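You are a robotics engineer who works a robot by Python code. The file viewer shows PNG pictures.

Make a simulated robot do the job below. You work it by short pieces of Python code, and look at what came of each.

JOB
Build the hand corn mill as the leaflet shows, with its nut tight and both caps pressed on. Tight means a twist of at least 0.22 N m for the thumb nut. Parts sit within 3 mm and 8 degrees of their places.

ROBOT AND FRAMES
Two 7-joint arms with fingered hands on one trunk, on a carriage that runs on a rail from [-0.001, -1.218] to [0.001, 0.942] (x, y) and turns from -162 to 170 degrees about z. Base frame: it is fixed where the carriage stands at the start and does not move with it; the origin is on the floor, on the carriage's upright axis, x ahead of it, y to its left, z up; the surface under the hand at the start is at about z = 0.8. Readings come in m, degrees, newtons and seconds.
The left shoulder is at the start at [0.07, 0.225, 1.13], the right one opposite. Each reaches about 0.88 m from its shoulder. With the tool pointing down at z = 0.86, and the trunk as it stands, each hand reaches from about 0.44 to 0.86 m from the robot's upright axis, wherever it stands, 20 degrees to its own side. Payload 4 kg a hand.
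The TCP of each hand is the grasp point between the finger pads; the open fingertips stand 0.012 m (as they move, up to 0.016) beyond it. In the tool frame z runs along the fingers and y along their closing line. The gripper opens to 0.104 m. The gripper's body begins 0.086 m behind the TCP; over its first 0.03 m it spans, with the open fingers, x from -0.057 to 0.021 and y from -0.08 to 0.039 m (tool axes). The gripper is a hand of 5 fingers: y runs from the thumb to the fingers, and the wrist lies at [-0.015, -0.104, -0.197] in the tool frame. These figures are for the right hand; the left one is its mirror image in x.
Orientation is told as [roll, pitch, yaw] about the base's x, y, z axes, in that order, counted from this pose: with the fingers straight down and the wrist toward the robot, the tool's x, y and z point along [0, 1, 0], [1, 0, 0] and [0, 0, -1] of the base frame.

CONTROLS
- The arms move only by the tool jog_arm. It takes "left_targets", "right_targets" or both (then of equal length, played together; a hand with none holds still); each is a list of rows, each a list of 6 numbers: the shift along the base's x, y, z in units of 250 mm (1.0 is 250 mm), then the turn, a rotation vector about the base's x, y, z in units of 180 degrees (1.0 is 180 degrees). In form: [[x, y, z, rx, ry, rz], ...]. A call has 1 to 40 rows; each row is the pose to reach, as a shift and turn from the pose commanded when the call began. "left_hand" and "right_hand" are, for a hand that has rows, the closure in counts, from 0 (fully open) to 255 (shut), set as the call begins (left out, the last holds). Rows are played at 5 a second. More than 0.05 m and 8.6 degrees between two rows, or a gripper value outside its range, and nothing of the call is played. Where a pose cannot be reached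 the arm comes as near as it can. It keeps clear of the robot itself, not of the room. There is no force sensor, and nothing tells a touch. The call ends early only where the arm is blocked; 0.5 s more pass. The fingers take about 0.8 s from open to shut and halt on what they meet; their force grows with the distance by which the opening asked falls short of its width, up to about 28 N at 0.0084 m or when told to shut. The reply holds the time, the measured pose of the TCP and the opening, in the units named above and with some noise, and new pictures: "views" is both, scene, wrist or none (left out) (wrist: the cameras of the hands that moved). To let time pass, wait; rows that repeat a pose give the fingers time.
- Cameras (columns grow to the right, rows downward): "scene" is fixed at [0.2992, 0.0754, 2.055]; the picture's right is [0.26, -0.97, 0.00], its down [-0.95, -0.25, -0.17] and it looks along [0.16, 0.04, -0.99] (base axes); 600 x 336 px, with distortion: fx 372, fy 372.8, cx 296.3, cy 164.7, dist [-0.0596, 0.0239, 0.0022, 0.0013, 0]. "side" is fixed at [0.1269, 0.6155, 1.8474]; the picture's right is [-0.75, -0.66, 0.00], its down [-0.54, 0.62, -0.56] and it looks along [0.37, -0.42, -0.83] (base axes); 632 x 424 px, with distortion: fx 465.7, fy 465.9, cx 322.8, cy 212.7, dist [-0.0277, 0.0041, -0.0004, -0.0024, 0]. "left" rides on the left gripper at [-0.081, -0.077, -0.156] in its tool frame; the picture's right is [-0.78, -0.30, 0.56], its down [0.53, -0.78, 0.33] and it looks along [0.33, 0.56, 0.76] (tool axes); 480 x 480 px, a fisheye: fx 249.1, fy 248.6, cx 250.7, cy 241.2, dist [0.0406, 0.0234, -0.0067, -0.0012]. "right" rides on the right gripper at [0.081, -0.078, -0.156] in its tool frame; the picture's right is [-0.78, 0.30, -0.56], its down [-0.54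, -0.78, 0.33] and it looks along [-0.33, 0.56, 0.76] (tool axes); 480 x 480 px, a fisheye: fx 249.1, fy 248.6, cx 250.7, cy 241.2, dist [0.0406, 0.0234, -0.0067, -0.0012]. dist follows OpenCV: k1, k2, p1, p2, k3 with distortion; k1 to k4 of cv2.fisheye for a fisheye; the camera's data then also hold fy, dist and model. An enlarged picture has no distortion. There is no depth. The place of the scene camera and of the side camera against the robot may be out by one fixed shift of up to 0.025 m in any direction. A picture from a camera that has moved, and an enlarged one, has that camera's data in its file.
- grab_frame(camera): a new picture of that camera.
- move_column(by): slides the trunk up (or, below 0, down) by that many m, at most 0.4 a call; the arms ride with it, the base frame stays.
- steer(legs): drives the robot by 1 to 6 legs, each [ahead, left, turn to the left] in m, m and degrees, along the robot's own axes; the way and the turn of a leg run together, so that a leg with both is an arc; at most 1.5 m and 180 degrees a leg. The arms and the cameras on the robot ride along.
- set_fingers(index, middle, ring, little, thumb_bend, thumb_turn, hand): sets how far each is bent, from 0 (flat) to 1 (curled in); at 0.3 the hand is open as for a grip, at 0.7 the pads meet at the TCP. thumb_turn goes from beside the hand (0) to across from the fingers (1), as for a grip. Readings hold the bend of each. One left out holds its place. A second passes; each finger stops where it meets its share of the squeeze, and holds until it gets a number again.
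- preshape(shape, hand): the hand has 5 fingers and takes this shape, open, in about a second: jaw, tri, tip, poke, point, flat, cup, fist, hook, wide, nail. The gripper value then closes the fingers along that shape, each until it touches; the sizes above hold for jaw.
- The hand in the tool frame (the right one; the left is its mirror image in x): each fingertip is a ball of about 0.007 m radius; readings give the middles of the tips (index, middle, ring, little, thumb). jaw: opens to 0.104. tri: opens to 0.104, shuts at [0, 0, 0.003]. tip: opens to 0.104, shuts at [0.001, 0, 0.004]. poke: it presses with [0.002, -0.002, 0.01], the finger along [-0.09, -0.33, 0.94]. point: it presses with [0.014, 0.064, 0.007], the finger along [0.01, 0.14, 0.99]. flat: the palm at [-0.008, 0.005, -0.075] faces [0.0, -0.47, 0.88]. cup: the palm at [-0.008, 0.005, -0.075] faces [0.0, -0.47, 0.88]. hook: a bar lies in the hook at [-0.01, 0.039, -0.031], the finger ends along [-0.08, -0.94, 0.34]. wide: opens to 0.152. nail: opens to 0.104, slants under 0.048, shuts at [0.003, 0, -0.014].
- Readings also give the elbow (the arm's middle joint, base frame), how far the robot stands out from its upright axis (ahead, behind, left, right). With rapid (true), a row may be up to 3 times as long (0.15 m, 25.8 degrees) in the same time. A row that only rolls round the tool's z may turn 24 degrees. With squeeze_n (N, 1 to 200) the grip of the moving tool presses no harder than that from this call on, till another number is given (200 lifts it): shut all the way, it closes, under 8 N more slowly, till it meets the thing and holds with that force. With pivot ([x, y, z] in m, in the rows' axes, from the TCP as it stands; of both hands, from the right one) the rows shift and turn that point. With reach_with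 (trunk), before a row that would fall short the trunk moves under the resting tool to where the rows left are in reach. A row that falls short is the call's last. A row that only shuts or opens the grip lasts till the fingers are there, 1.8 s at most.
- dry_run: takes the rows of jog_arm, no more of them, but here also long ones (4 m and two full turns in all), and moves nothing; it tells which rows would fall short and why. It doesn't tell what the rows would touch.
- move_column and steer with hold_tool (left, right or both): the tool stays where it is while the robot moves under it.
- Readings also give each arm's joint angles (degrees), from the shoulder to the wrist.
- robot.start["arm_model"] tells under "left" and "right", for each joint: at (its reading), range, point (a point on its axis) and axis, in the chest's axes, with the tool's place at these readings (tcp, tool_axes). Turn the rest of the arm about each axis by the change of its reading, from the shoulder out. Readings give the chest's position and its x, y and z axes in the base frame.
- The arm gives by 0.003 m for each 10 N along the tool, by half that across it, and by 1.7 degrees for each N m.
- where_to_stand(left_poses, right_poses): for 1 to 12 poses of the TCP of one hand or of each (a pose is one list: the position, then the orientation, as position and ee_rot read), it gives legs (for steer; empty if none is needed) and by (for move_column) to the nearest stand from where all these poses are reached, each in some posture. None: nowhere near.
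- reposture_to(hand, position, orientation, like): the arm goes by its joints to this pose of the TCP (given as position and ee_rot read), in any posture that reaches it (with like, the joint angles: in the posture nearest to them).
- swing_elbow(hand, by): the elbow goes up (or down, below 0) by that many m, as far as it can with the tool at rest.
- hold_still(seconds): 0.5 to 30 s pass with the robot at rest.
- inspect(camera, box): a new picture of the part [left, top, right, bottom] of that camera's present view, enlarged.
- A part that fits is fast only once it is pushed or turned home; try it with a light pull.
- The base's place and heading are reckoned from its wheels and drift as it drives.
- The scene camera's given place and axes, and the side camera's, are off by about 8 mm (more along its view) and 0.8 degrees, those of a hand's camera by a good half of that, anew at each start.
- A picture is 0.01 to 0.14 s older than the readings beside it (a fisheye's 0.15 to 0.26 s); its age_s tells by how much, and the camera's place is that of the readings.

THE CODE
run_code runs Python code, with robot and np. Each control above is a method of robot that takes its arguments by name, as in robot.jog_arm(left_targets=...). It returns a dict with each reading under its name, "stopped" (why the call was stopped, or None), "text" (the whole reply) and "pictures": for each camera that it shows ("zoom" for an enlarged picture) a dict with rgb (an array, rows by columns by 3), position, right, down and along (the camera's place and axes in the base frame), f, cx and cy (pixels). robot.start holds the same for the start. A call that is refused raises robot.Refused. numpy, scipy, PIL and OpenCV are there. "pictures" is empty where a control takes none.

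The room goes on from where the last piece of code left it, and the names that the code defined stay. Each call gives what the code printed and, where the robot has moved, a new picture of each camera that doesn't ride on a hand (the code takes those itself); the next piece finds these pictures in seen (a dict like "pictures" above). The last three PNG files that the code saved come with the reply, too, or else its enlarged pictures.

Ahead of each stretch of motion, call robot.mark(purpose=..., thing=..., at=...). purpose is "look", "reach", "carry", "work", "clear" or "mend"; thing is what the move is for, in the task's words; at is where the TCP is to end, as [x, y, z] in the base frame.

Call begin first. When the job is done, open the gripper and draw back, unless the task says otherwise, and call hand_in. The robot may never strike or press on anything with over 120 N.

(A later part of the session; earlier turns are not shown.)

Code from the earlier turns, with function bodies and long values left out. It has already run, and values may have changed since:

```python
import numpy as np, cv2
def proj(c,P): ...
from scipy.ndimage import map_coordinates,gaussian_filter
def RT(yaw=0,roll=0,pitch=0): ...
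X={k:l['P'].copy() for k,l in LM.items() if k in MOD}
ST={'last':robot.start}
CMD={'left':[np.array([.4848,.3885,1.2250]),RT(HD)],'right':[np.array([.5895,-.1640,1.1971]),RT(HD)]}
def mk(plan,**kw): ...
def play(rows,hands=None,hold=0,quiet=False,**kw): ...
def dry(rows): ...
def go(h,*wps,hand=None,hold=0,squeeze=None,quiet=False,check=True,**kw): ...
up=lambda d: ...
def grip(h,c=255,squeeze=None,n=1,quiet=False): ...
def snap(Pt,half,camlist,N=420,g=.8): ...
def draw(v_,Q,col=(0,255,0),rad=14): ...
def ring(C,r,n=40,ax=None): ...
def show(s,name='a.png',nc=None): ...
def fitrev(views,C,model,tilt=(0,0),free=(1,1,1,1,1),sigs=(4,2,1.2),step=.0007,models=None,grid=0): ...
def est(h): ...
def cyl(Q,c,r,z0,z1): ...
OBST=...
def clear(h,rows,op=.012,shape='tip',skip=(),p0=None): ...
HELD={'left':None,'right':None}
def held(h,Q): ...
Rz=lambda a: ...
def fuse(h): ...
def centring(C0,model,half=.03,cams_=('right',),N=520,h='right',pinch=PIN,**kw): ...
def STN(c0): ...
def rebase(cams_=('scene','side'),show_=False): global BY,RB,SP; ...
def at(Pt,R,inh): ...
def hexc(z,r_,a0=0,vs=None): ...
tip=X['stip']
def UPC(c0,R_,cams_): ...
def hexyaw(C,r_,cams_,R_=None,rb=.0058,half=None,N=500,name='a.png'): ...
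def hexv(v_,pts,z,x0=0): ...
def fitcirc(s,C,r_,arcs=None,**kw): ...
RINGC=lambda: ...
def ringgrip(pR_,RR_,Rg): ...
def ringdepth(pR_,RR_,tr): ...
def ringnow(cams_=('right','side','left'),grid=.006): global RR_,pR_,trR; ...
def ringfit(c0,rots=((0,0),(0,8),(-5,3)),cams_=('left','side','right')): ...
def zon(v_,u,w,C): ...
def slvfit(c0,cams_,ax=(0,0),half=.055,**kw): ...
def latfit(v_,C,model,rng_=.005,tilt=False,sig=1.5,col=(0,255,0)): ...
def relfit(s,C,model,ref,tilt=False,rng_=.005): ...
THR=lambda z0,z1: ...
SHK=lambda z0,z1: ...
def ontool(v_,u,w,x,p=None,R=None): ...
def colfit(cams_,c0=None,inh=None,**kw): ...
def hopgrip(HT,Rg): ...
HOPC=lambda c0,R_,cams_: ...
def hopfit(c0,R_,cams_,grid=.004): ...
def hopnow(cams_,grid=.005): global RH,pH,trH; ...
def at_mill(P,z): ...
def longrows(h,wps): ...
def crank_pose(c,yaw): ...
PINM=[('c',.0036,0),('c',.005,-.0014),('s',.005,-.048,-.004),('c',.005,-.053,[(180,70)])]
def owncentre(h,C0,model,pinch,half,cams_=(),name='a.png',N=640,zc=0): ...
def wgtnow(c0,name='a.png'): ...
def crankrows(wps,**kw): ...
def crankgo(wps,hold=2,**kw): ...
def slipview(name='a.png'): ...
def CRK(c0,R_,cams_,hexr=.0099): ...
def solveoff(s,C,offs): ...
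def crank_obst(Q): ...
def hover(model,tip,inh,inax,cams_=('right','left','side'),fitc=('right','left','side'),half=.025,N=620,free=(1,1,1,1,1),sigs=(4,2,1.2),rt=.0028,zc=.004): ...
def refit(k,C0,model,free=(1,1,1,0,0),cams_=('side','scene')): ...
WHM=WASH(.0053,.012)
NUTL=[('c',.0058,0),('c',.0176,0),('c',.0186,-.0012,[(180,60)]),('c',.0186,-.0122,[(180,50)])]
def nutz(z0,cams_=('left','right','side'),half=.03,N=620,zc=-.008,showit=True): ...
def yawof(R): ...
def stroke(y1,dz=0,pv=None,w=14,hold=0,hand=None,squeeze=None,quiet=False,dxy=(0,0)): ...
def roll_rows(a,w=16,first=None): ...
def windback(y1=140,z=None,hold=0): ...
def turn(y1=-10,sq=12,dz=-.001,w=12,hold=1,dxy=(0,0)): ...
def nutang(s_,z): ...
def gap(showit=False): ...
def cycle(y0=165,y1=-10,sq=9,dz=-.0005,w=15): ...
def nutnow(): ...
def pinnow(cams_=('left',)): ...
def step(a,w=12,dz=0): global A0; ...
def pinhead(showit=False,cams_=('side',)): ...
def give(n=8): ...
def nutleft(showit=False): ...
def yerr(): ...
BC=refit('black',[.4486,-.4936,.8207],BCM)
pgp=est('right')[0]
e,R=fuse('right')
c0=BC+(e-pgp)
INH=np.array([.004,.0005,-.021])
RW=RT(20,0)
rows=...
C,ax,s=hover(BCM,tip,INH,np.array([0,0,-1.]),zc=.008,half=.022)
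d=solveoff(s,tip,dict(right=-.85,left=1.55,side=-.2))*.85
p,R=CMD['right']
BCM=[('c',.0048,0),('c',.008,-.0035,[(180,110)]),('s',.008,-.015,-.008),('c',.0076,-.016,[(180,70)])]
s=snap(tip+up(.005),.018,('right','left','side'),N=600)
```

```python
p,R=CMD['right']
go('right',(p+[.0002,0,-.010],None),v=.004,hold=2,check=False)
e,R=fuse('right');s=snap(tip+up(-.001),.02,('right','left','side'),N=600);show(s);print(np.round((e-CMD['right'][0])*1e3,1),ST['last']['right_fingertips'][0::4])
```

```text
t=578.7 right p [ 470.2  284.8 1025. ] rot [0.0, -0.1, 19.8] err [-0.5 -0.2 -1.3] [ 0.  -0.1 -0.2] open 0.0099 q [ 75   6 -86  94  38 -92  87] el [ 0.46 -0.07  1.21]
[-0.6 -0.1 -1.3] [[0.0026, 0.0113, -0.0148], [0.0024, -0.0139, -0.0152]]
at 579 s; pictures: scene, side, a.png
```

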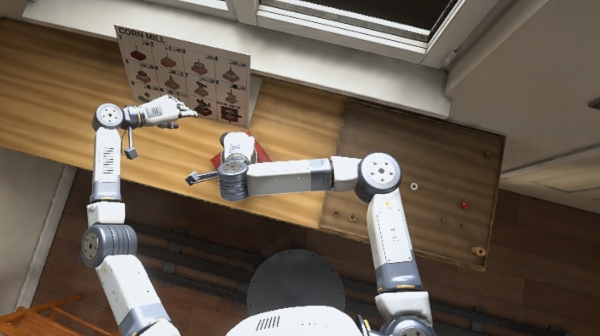

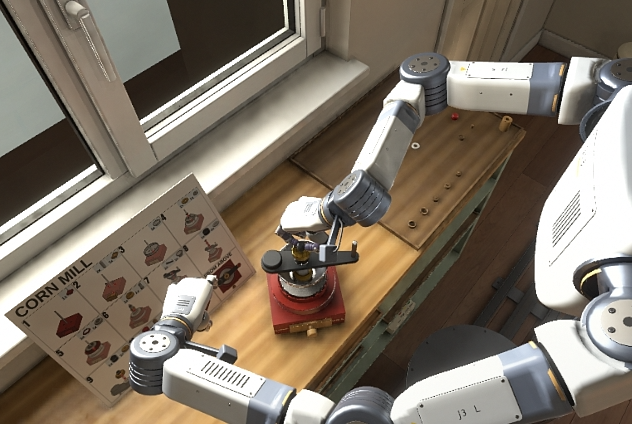

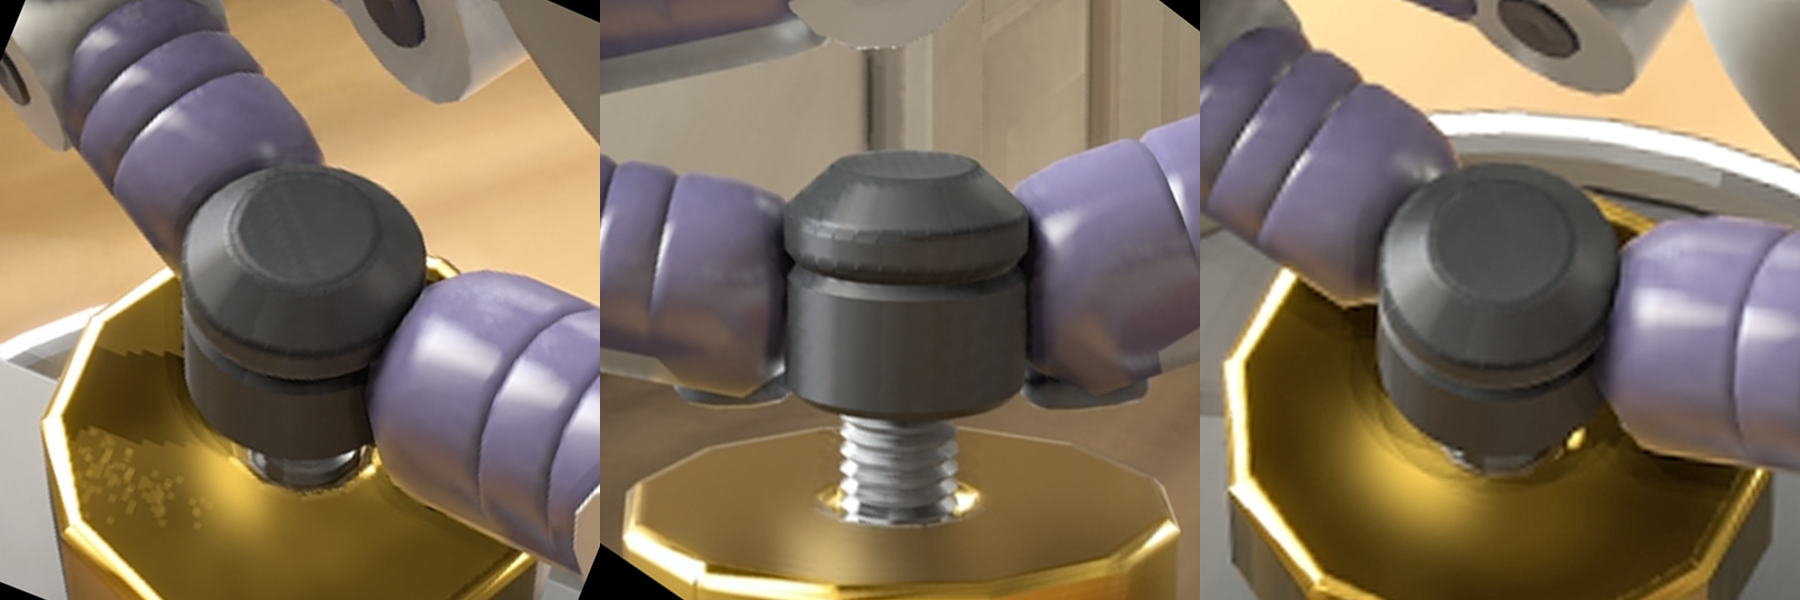

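```python
def capz(z0,model=None,showit=True,cams_=('left','right','side')):
    s=snap(np.r_[tip[:2],1.034],.022,cams_,N=620);l={'left':s['left']}
    N_,_=fitrev(l,np.r_[tip[:2],tip[2]-.0155],NUTL[1:],free=(1,0,1,0,0),sigs=(4,2,1.3),step=.0003)
    C,_=fitrev(l,np.r_[N_[:2],z0],BCM,free=(1,0,1,0,0),sigs=(4,2,1.3),step=.0003,grid=.003)
    e,R=fuse('right');print('cap top above nut top %.2f (bottom gap %.2f) lateral %.2f'%((C[2]-N_[2])*1e3,(C[2]-N_[2])*1e3-16,(C[0]-N_[0])*1e3),'err',np.round((e-CMD['right'][0])*1e3,1),'cap-tcp',round((C[2]-e[2])*1e3,1))
    if showit: show(s)
    return C[2]
z0=capz(tip[2]+.008,showit=False)
robot.mark(purpose='work',thing='black cap',at=(CMD['right'][0]+up(-.005)).tolist())
go('right',(CMD['right'][0]+[.0002,0,-.005],None),v=.003,hold=2,check=False,hand=255,squeeze=12)
z1=capz(z0-.003)
```

```text
cap top above nut top 23.49 (bottom gap 7.49) lateral -0.60 err [-0.6 -0.1 -1.3] cap-tcp 23.6
t=580.0 right p [ 470.   284.6 1021.4] rot [0.2, -0.2, 19.8] err [-0.9 -0.4  0.1] [ 0.3 -0.1 -0.2] open 0.009 q [ 75   6 -86  94  38 -92  88] el [ 0.46 -0.07  1.2 ]
cap top above nut top 22.05 (bottom gap 6.05) lateral -0.70 err [-0.7  0.  -0.5] cap-tcp 25.9
at 580 s; pictures: scene, side, a.png
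```

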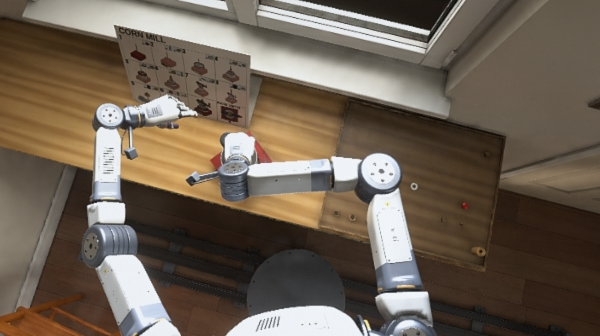

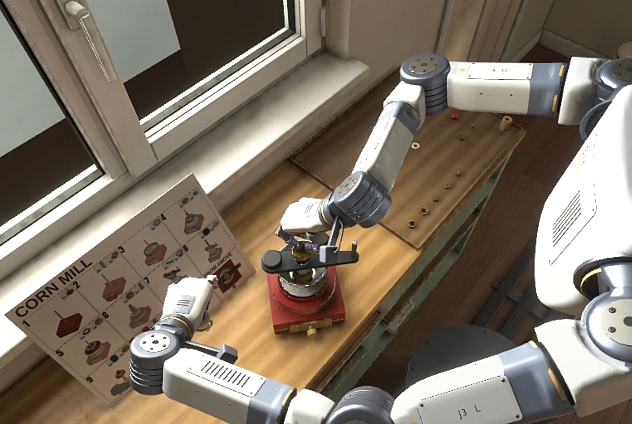

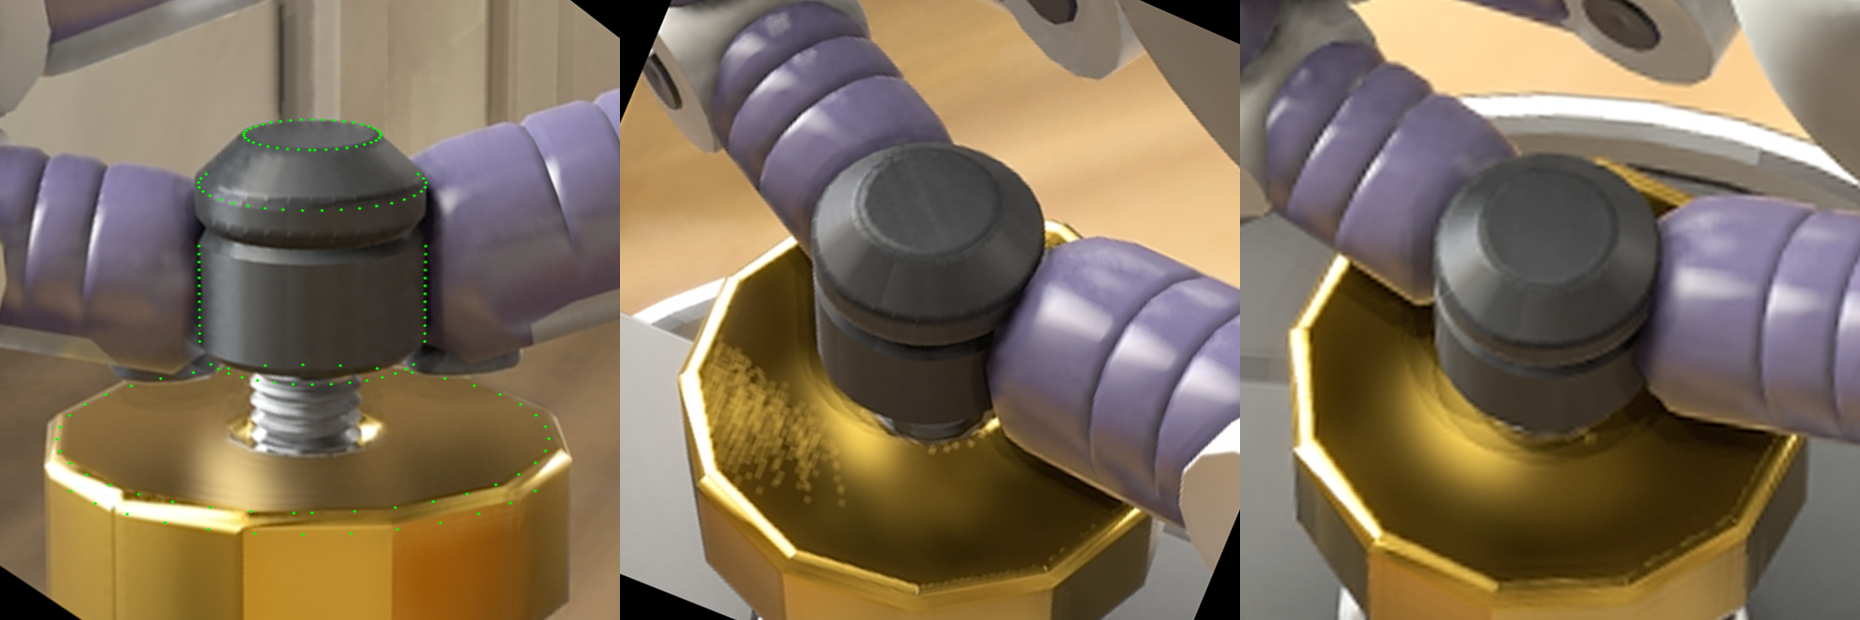

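```python
HELD['right']=None;CT=np.r_[tip[:2],tip[2]-.0155+.022]
Rp=RT(20,0,-12);PB=np.array([.0026,.0003,.0034])
robot.mark(purpose='work',thing='black cap',at=(CT+up(.007)-Rp@PB).tolist())
grip('right',178,12,n=1,quiet=True)
p,R=CMD['right']
go('right',(p+up(.018),R),(CT+up(.028)-Rp@PB,Rp),v=.02,blend=.004,quiet=True)
r=robot.preshape(shape='poke',hand='right');ST['last']=r;print(r['right_fingertips'],r['right_bend'])
PB=np.array(r['right_fingertips'][0])
go('right',(CT+up(.007+.005)-Rp@PB,Rp),v=.007,hold=2,check=False)
e,R=fuse('right');T=e+R@np.array(ST['last']['right_fingertips'][0]);print('ball - cap top',np.round((T-CT)*1e3,1))
s=snap(CT+up(.0),.03,('left','right','side'),N=600)
for v_ in s.values(): w=T-v_['position'];draw(v_,ring(T,.0072,16,w/np.linalg.norm(w)),(255,0,0))
show(s)
```

```text
[[0.0021, -0.0001, 0.0027], [-0.0094, -0.0029, -0.0457], [-0.0254, -0.0074, -0.0485], [-0.0377, -0.0076, -0.0538], [0.0142, 0.0019, -0.0351]] [0.71, 0.91, 0.91, 0.91, 1.0, 0.89]
t=585.5 right p [ 468.8  289.2 1059.2] rot [0.1, -11.9, 20.2] err [ 0.7  0.7 -2.3] [0.1 0.1 0.2] open 0.0003 q [ 78   6 -89 100  30 -96  93] el [ 0.46 -0.07  1.23]
ball - cap top [-0.2  0.8 10.5]
at 586 s; pictures: scene, side, a.png
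```

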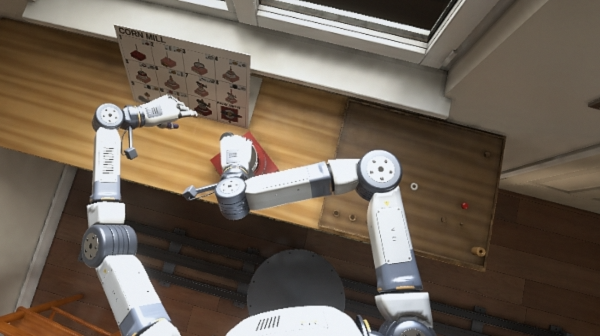

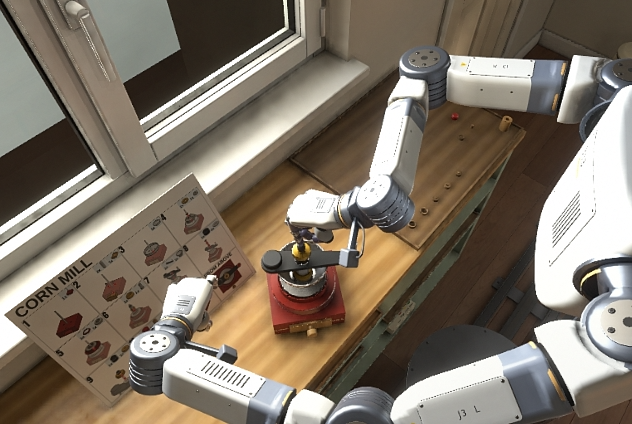

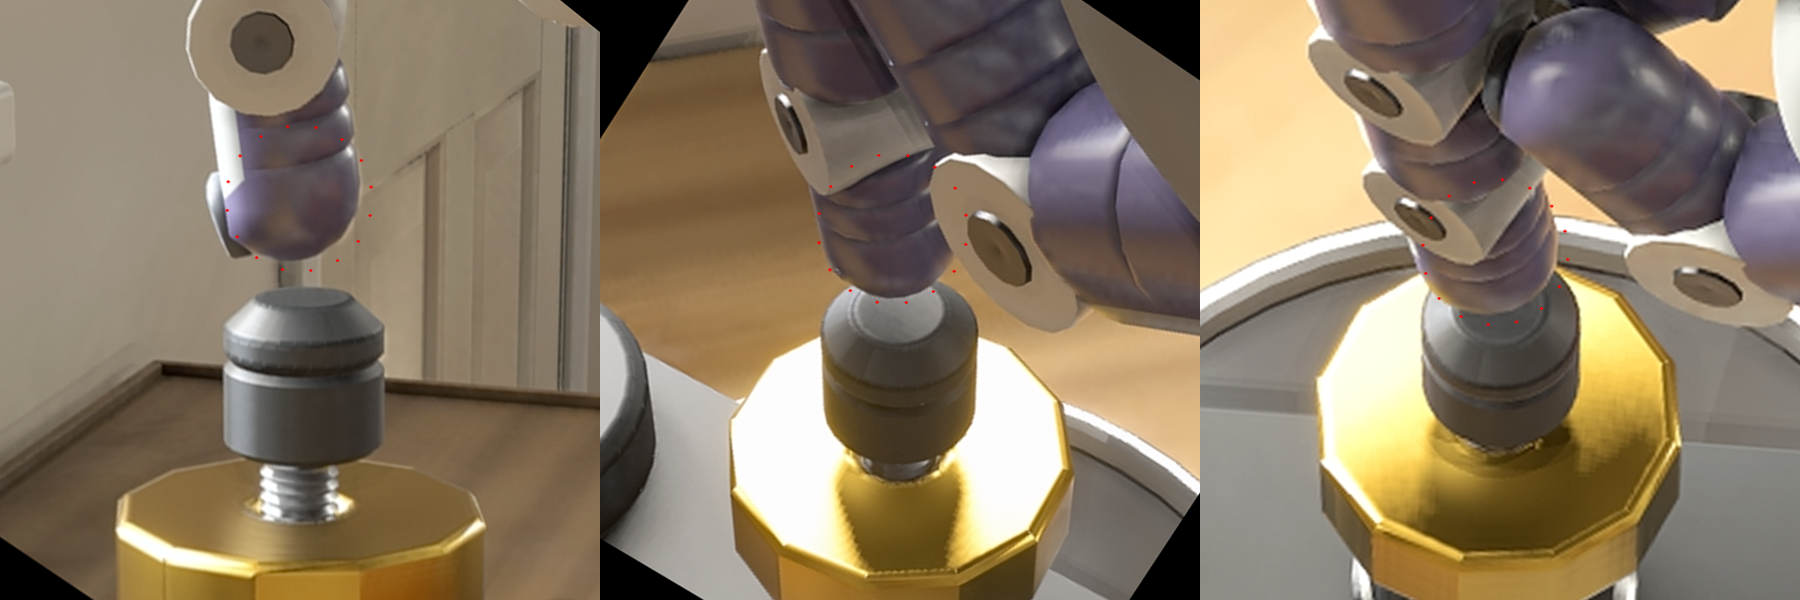

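```python
z0=capz(CT[2],showit=False)
p,R=CMD['right']
go('right',(p+[-.0009,-.0006,-.013],None),v=.004,hold=2,check=False);print(ST['last']['right_fingertips'][0],ST['last']['right_bend'])
z1=capz(z0-.001)
```

```text
cap top above nut top 22.03 (bottom gap 6.03) lateral -0.35 err [-0.1  0.8 -1.6] cap-tcp -12.8
t=587.0 right p [ 466.4  288.4 1054.3] rot [0.4, -12.5, 20.0] err [-0.8  0.5  5.8] [ 0.5 -0.3  0.1] open 0.0003 q [ 78   6 -90 101  28 -96  93] el [ 0.46 -0.07  1.22]
[0.0021, -0.0001, 0.0027] [0.71, 0.93, 0.95, 0.96, 1.0, 1.0]
cap top above nut top 22.61 (bottom gap 6.61) lateral -0.35 err [-0.2  0.7  5.8] cap-tcp -6.9
at 587 s; pictures: scene, side, a.png
```

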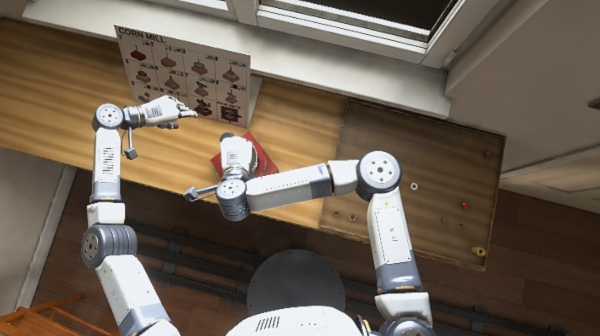

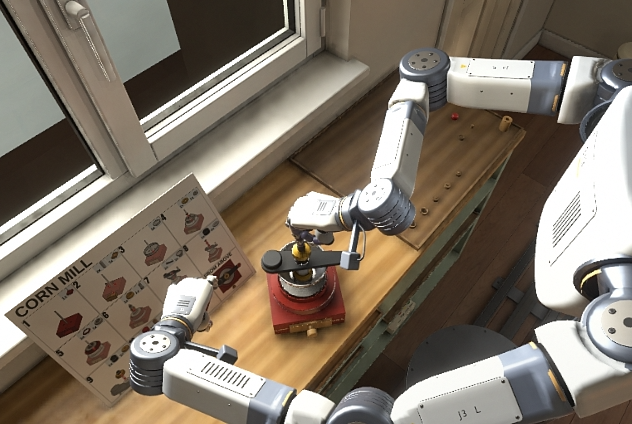

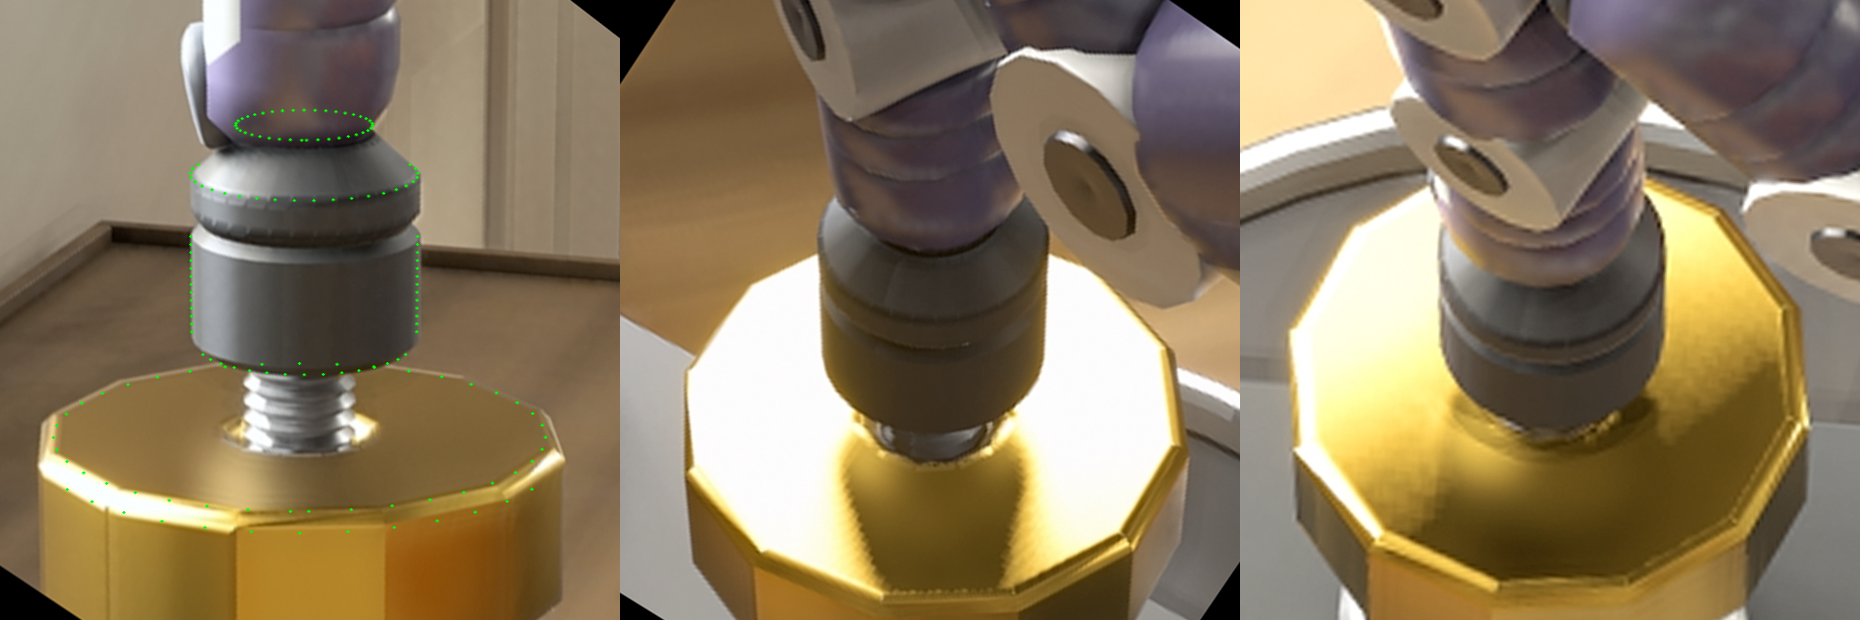

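```python
p,R=CMD['right']
go('right',(p+[-.0002,0,-.0065],None),v=.004,hold=2,check=False);print(ST['last']['right_fingertips'][0],ST['last']['right_bend'])
z1=capz(z0)
```

```text
t=588.1 right p [ 466.   288.8 1053.2] rot [0.7, -13.0, 20.1] err [-1.   0.9 11.2] [ 1.  -0.7  0.3] open 0.0003 q [ 78   6 -90 100  28 -95  94] el [ 0.47 -0.07  1.22]
[0.002, 0.0019, 0.0025] [0.7, 0.93, 0.95, 0.96, 1.0, 1.0]
cap top above nut top 22.62 (bottom gap 6.62) lateral -0.30 err [-0.2  1.3 11. ] cap-tcp -6.4
at 588 s; pictures: scene, side, a.png
```

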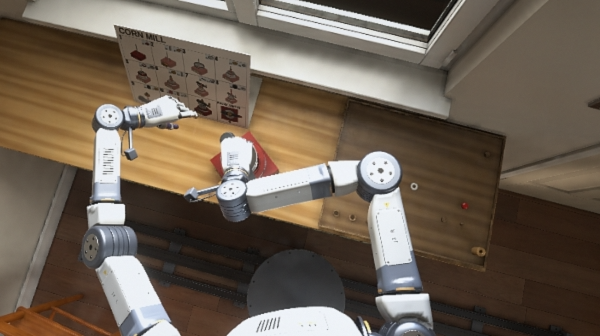

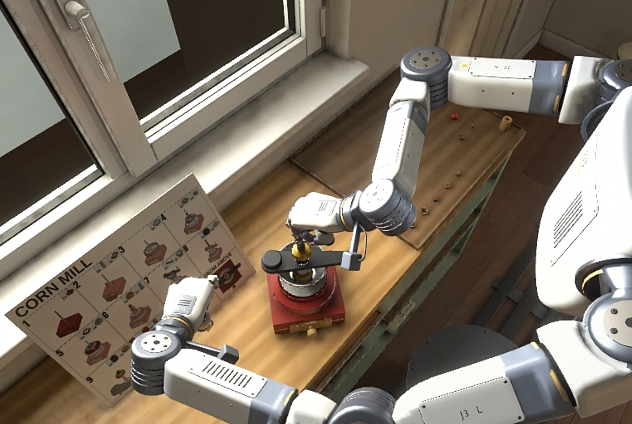

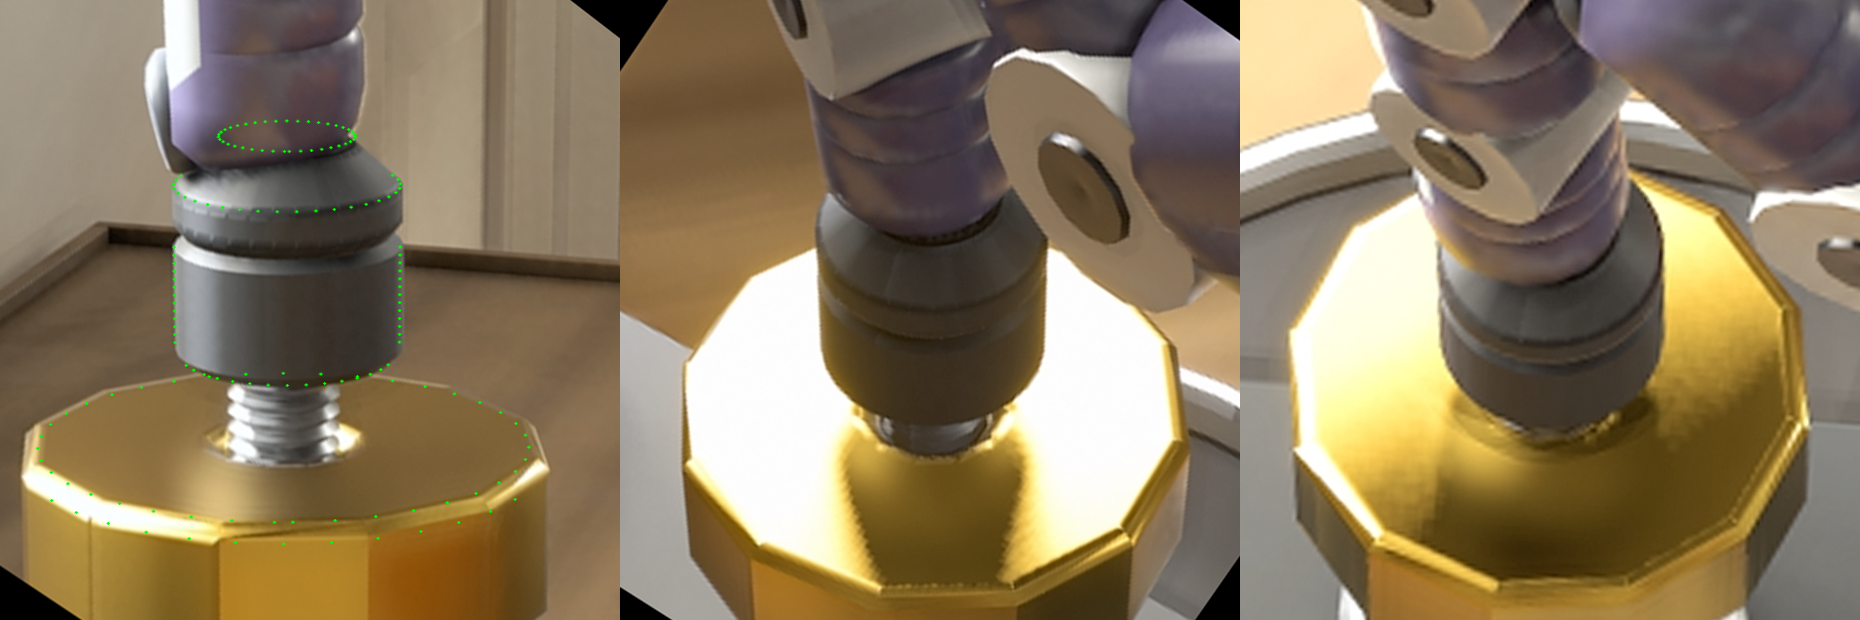

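```python
p,R=CMD['right'];Rt_=RT(20);NLc=np.array([.003,-.001,-.0148])
go('right',(p+up(.018),R),(CT+up(.034)-Rt_@NLc,Rt_),v=.02,blend=.003,quiet=True)
r=robot.preshape(shape='nail',hand='right');ST['last']=r
z0=capz(CT[2],showit=False)
pc_=CT+up(-.0058)-Rt_@NLc
go('right',(pc_,Rt_),hand=190,v=.014,vend=.004,hold=1,check=False)
r=grip('right',255,3,n=4);z1=capz(z0,showit=False);e1=est('right')[0]
go('right',(CMD['right'][0]+up(.004),None),v=.003,hold=2,check=False)
z2=capz(z0);print('hand rose',np.round((est('right')[0]-e1)*1e3,1))
```

```text
cap top above nut top 22.63 (bottom gap 6.63) lateral -0.37 err [-0.3  1.5 -1.2] cap-tcp -17.3
t=591.9 right p [ 469.7  286.8 1023.4] rot [-0.2, -0.2, 20.1] err [-0.1 -1.4 -2.8] [-0.1 -0.3  0.1] open 0.031 q [ 76   6 -86  93  39 -92  87] el [ 0.46 -0.07  1.21]
t=593.6 right p [ 469.9  286.4 1023.5] rot [-0.2, -0.2, 20.1] err [ 0.1 -1.8 -2.7] [-0.1 -0.3  0.1] open 0.0102 q [ 76   6 -86  93  39 -92  87] el [ 0.46 -0.07  1.21]
  tips [0.0038, 0.011, -0.0131] [0.0026, -0.0164, -0.0145] [0.74, 0.96, 0.98, 0.99, 0.5, 1.0]
cap top above nut top 22.14 (bottom gap 6.14) lateral -0.67 err [ 0.  -1.1 -1.6] cap-tcp 22.3
t=594.5 right p [ 470.2  287.1 1028.3] rot [-0.3, -0.2, 20.1] err [ 0.4 -1.1 -1.9] [-0.2 -0.3  0.1] open 0.0095 q [ 76   6 -86  94  39 -92  87] el [ 0.46 -0.07  1.21]
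cap top above nut top 22.04 (bottom gap 6.04) lateral -0.55 err [-0.2 -1.1 -1.7] cap-tcp 18.8
hand rose [-0.2 -0.   3.9]
at 595 s; pictures: scene, side, a.png
```

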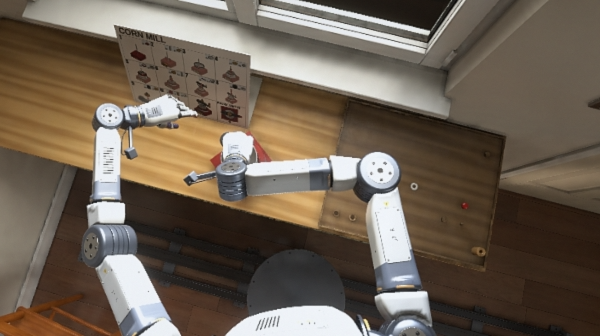

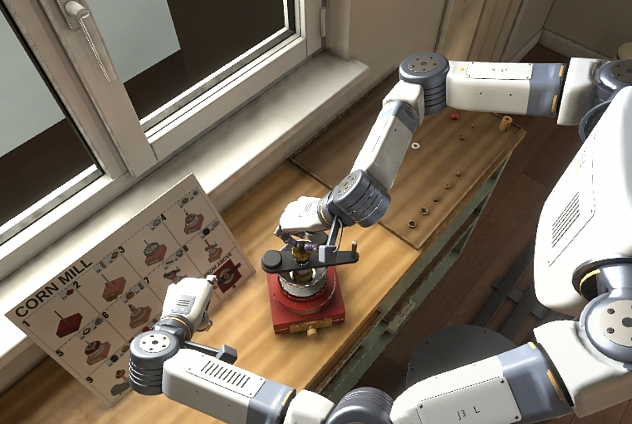

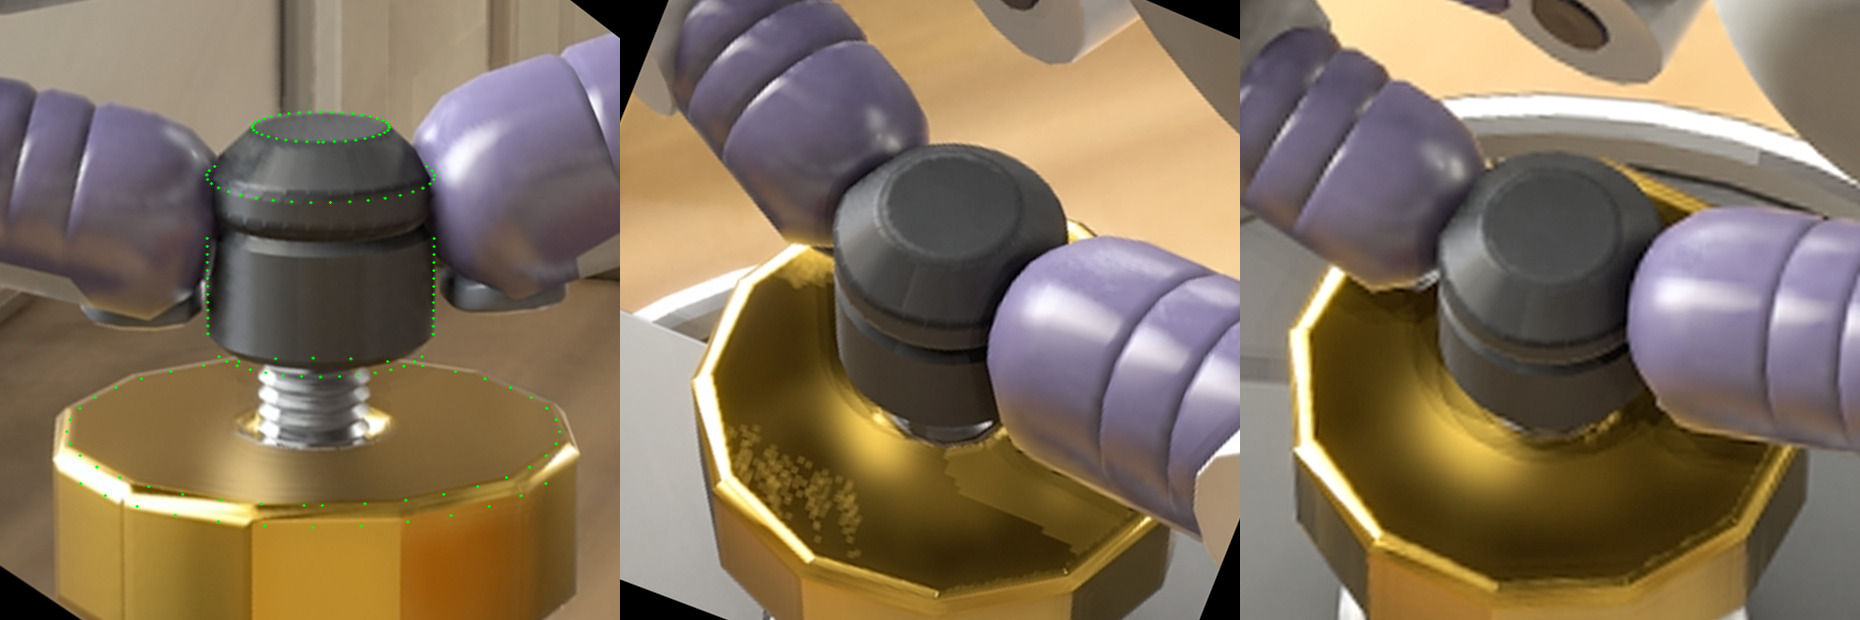

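```python
OBST['bcap']=lambda Q:cyl(Q,tip,.008,1.03,1.047)
Rq=RT(-8,6);PT=X['pin'].copy();NLp=np.array([.003,-.001,-.0145])
pq=PT+up(-.008)-Rq@NLp
robot.mark(purpose='reach',thing='crank',at=pq.tolist())
grip('right',180,10,n=1,quiet=True)
p,R=CMD['right']
rows=mk({'right':[(p+up(.016),R),((p+pq)/2+up(.028),RT(6,3)),(pq+up(.028),Rq),(pq+up(.018),Rq)]},v=.03,vend=.005,blend=.004);assert dry(rows);m=clear('right',rows,.03,'nail');assert m>-.001
play(rows,hold=2)
d=owncentre('right',PT,PINM,NLp,.035,('left','side'),N=600)
```

```text
clear mm: {'spindle': (6, 0.0, [0, -20, -14]), 'pin': (8, 8.0, [0, -20, -14]), 'stack': (31, 0.0, [0, -20, -14]), 'nut': (11, 0.0, [0, -20, -14]), 'bcap': (3, 0.0, [0, -20, -14])} rows 8
t=597.8 right p [ 394.9  213.7 1031.5] rot [6.0, -0.2, -8.1] err [ 0.   0.4 -3.1] [-0.  -0.2 -0.1] open 0.0313 q [  82    6  -94  112   50 -111  133] el [ 0.47 -0.07  1.24]
right part-model [-0.1 -0.2  0. ] | part from pinch: left -0.1 ahead -0.5 top above -7.8 | world [-0.5 -0.  -7.8] | err [ 0.5 -0.2 -2.2]
at 598 s; pictures: scene, side, a.png
```

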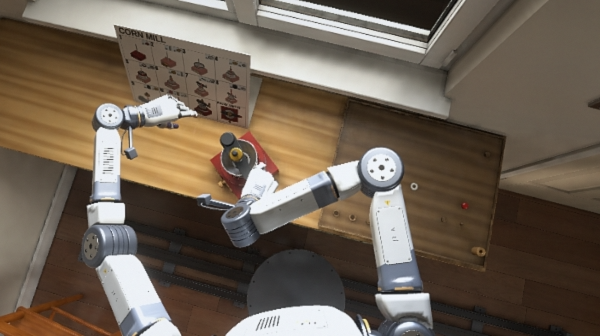

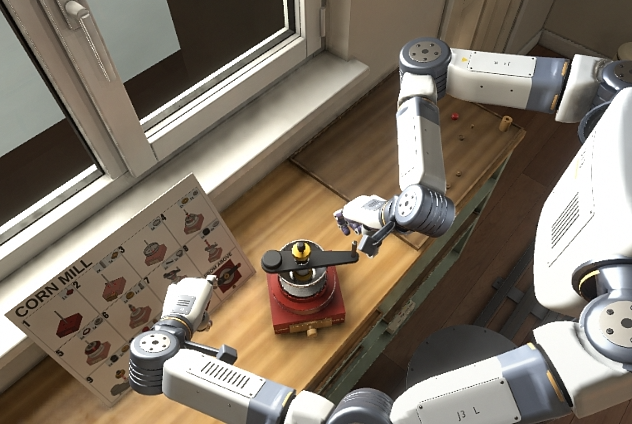

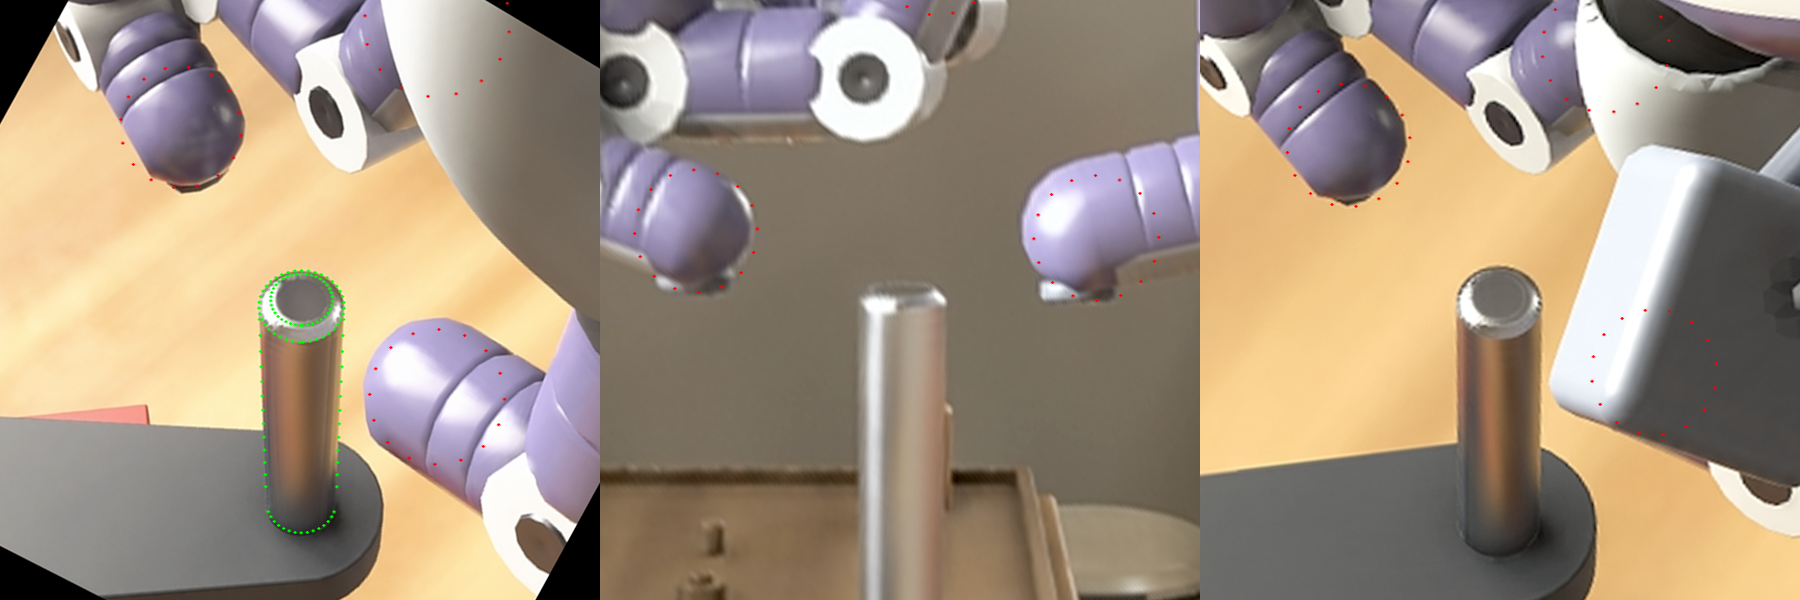

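```python
p,R=CMD['right']
go('right',(p+[-.0003,0,-.015],None),v=.008,check=True,quiet=True)
r=grip('right',255,8,n=3);b1=nutleft()
p,R=CMD['right'];pv=np.r_[tip[:2],p[2]]
robot.mark(purpose='work',thing='crank',at=(pv+Rz(6.3)@(p-pv)).tolist())
go('right',*[(pv+Rz(a)@(p-pv),Rz(a)@R) for a in(3.15,6.3)],v=.004,w=2,blend=.001,hold=2)
print(ST['last']['right_fingertips'][0::4]);print('nut',b1,nutleft());rebase(('side',))
X['pin']=np.r_[tip[:2]+.1057*np.array([np.cos(np.radians(-128.5)),np.sin(np.radians(-128.5))]),1.0393];fuse('right')
Cp=pinhead(True,('side','right'))
```

```text
t=601.3 right p [ 394.1  212.1 1018.2] rot [6.0, -0.2, -8.1] err [-0.5 -1.2 -1.4] [-0.  -0.2 -0.1] open 0.0046 q [  83    6  -98  111   51 -107  135] el [ 0.47 -0.07  1.25]
  tips [0.0027, 0.0066, -0.0132] [0.0033, -0.0141, -0.016] [0.75, 1.0, 1.0, 1.0, 0.5, 1.0]
t=603.0 right p [ 400.7  205.  1019.7] rot [5.9, -0.3, -1.5] err [-2.8 -0.7  0.1] [-0.1 -0.3  0.2] open 0.0032 q [  84   10  -99  114   49 -103  130] el [ 0.48 -0.09  1.26]
[[0.005, 0.0036, -0.0135], [0.0034, -0.0145, -0.0135]]
nut 5.5 18.25
base moved [ 0.03 -0.28  0.  ] 0.0 tip {'side': array([-3.14,  2.53,  0.  ])}
pin [0.3956 0.2133 1.0393] r 105.8 heading -133.0
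at 603 s; pictures: scene, side, b.png
```

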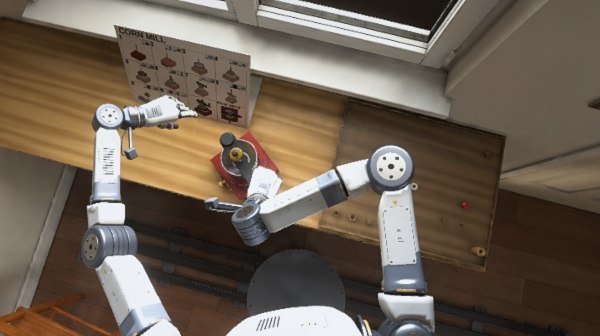

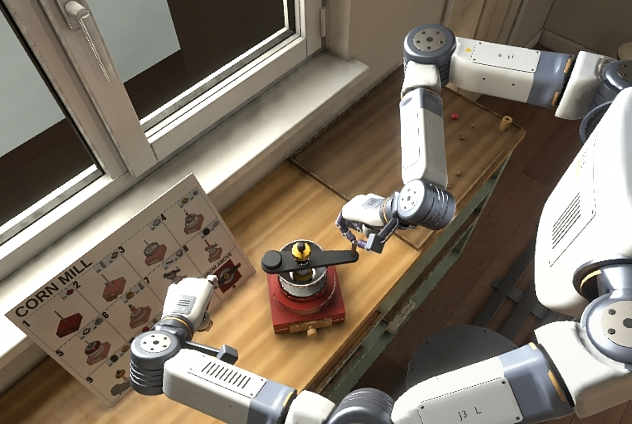

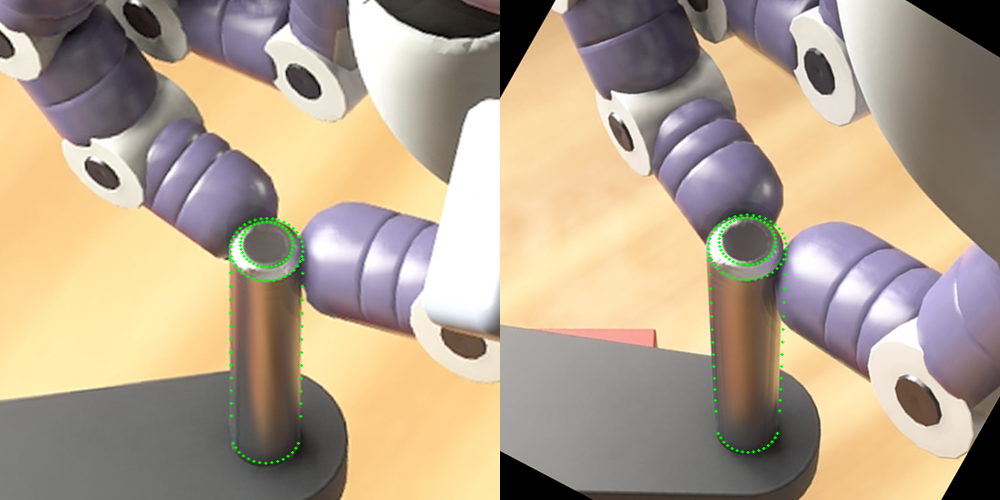

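```python
def nutleft(showit=False):
    s=snap(np.r_[tip[:2],1.022],.028,['left'],N=900);v=s['left']
    T,_=fitrev(s,np.r_[tip[:2],tip[2]-.0155],NUTL[1:]+[('s',.0187,-.011,-.002)],free=(1,0,1,0,0),sigs=(4,2,1.3),step=.0003)
    g=np.sqrt(v['rgb'].astype(float)+4);G=sum(gaussian_filter(g[...,i],1.5,order=(0,1))**2 for i in range(3))**.5
    row=int(proj(v,T+[0,.018,-.006])[0][1]);pr=G[row-40:row+40].mean(0)
    from scipy.signal import find_peaks
    pk_,_=find_peaks(pr,prominence=pr.max()*.08);print('edges px',pk_,'centre',round(proj(v,T)[0][0],1))
    if showit: show(s,'b.png')
nutleft(True)
e,R=fuse('right');print('pin in hand',np.round(R.T@(Cp-e)*1e3,1))
```

```text
edges px [141 213 218 366 537 736 822 856 896] centre 434.2
pin in hand [ 10.1  -6.2 -19.3]
at 603 s; pictures: b.png
```

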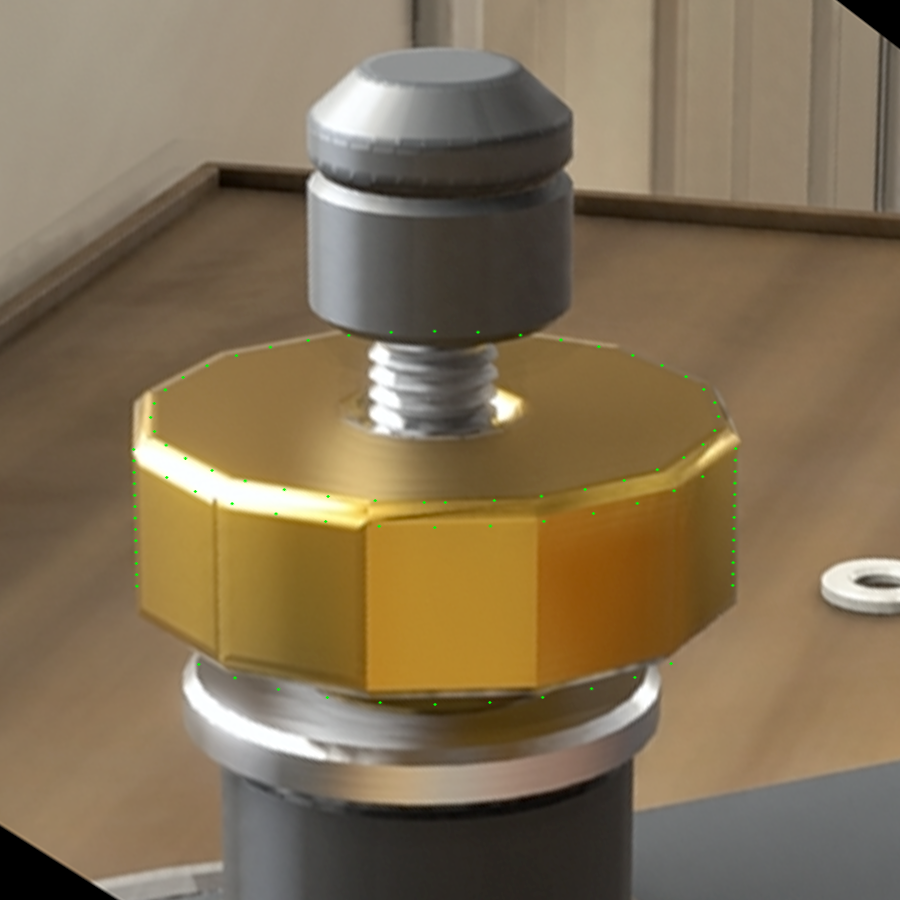

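```python
X['pin']=Cp.copy();WH=X['white'];Rg=RT(0);NPw=np.array([.002,-.0008,-.0148]);pg=WH-Rg@NPw*[1,1,0];pg[2]=.7982
robot.mark(purpose='clear',thing='crank',at=(CMD['right'][0]+up(.03)).tolist())
grip('right',171,10,n=1,quiet=True)
p,R=CMD['right']
rows=mk({'right':[(p+[.002,-.012,.008],R),((.47,.10,1.02),RT(2,4)),((.535,-.08,.95),RT(2,1)),(pg+up(.08)+[0,.01,0],Rg),(pg+up(.05),Rg),(pg+up(.022),Rg)]},vend=.005,blend=.006);assert dry(rows);m=clear('right',rows,.034,'nail');assert m>0
robot.mark(purpose='reach',thing='white washer',at=pg.tolist())
play(rows,hold=2);print(ST['last']['right_fingertips'][0::4])
d=centring(WH,WHM,half=.035,cams_=('right','side','scene'),h='right',pinch=NPw,N=600)
X['pin']=pinhead(True,('side','scene'))
```

```text
clear mm: {'table': (26, 19.0, [0, 22, -13]), 'tray': (19, 19.0, [0, 22, -13]), 'pin': (3, 0.0, [0, -22, -14])} rows 19
t=609.0 right p [ 542.8 -273.8  820.6] rot [0.0, -0.1, 0.2] err [-0.9  1.6  0.4] [ 0.  -0.1  0.2] open 0.0343 q [  68   82 -121  110    4  -40  108] el [ 0.33 -0.47  1.26]
[[0.0019, 0.0251, -0.0136], [0.0019, -0.0254, -0.0147]]
part-model [0.3 0.3 0. ] | part from pinch: left -1.0 ahead 1.4 top above pinch -24.5 | err [-1.   1.2 -0.1]
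pin [0.3945 0.2145 1.0393] r 105.7 heading -133.9
at 609 s; pictures: scene, side, a.png, b.png
```

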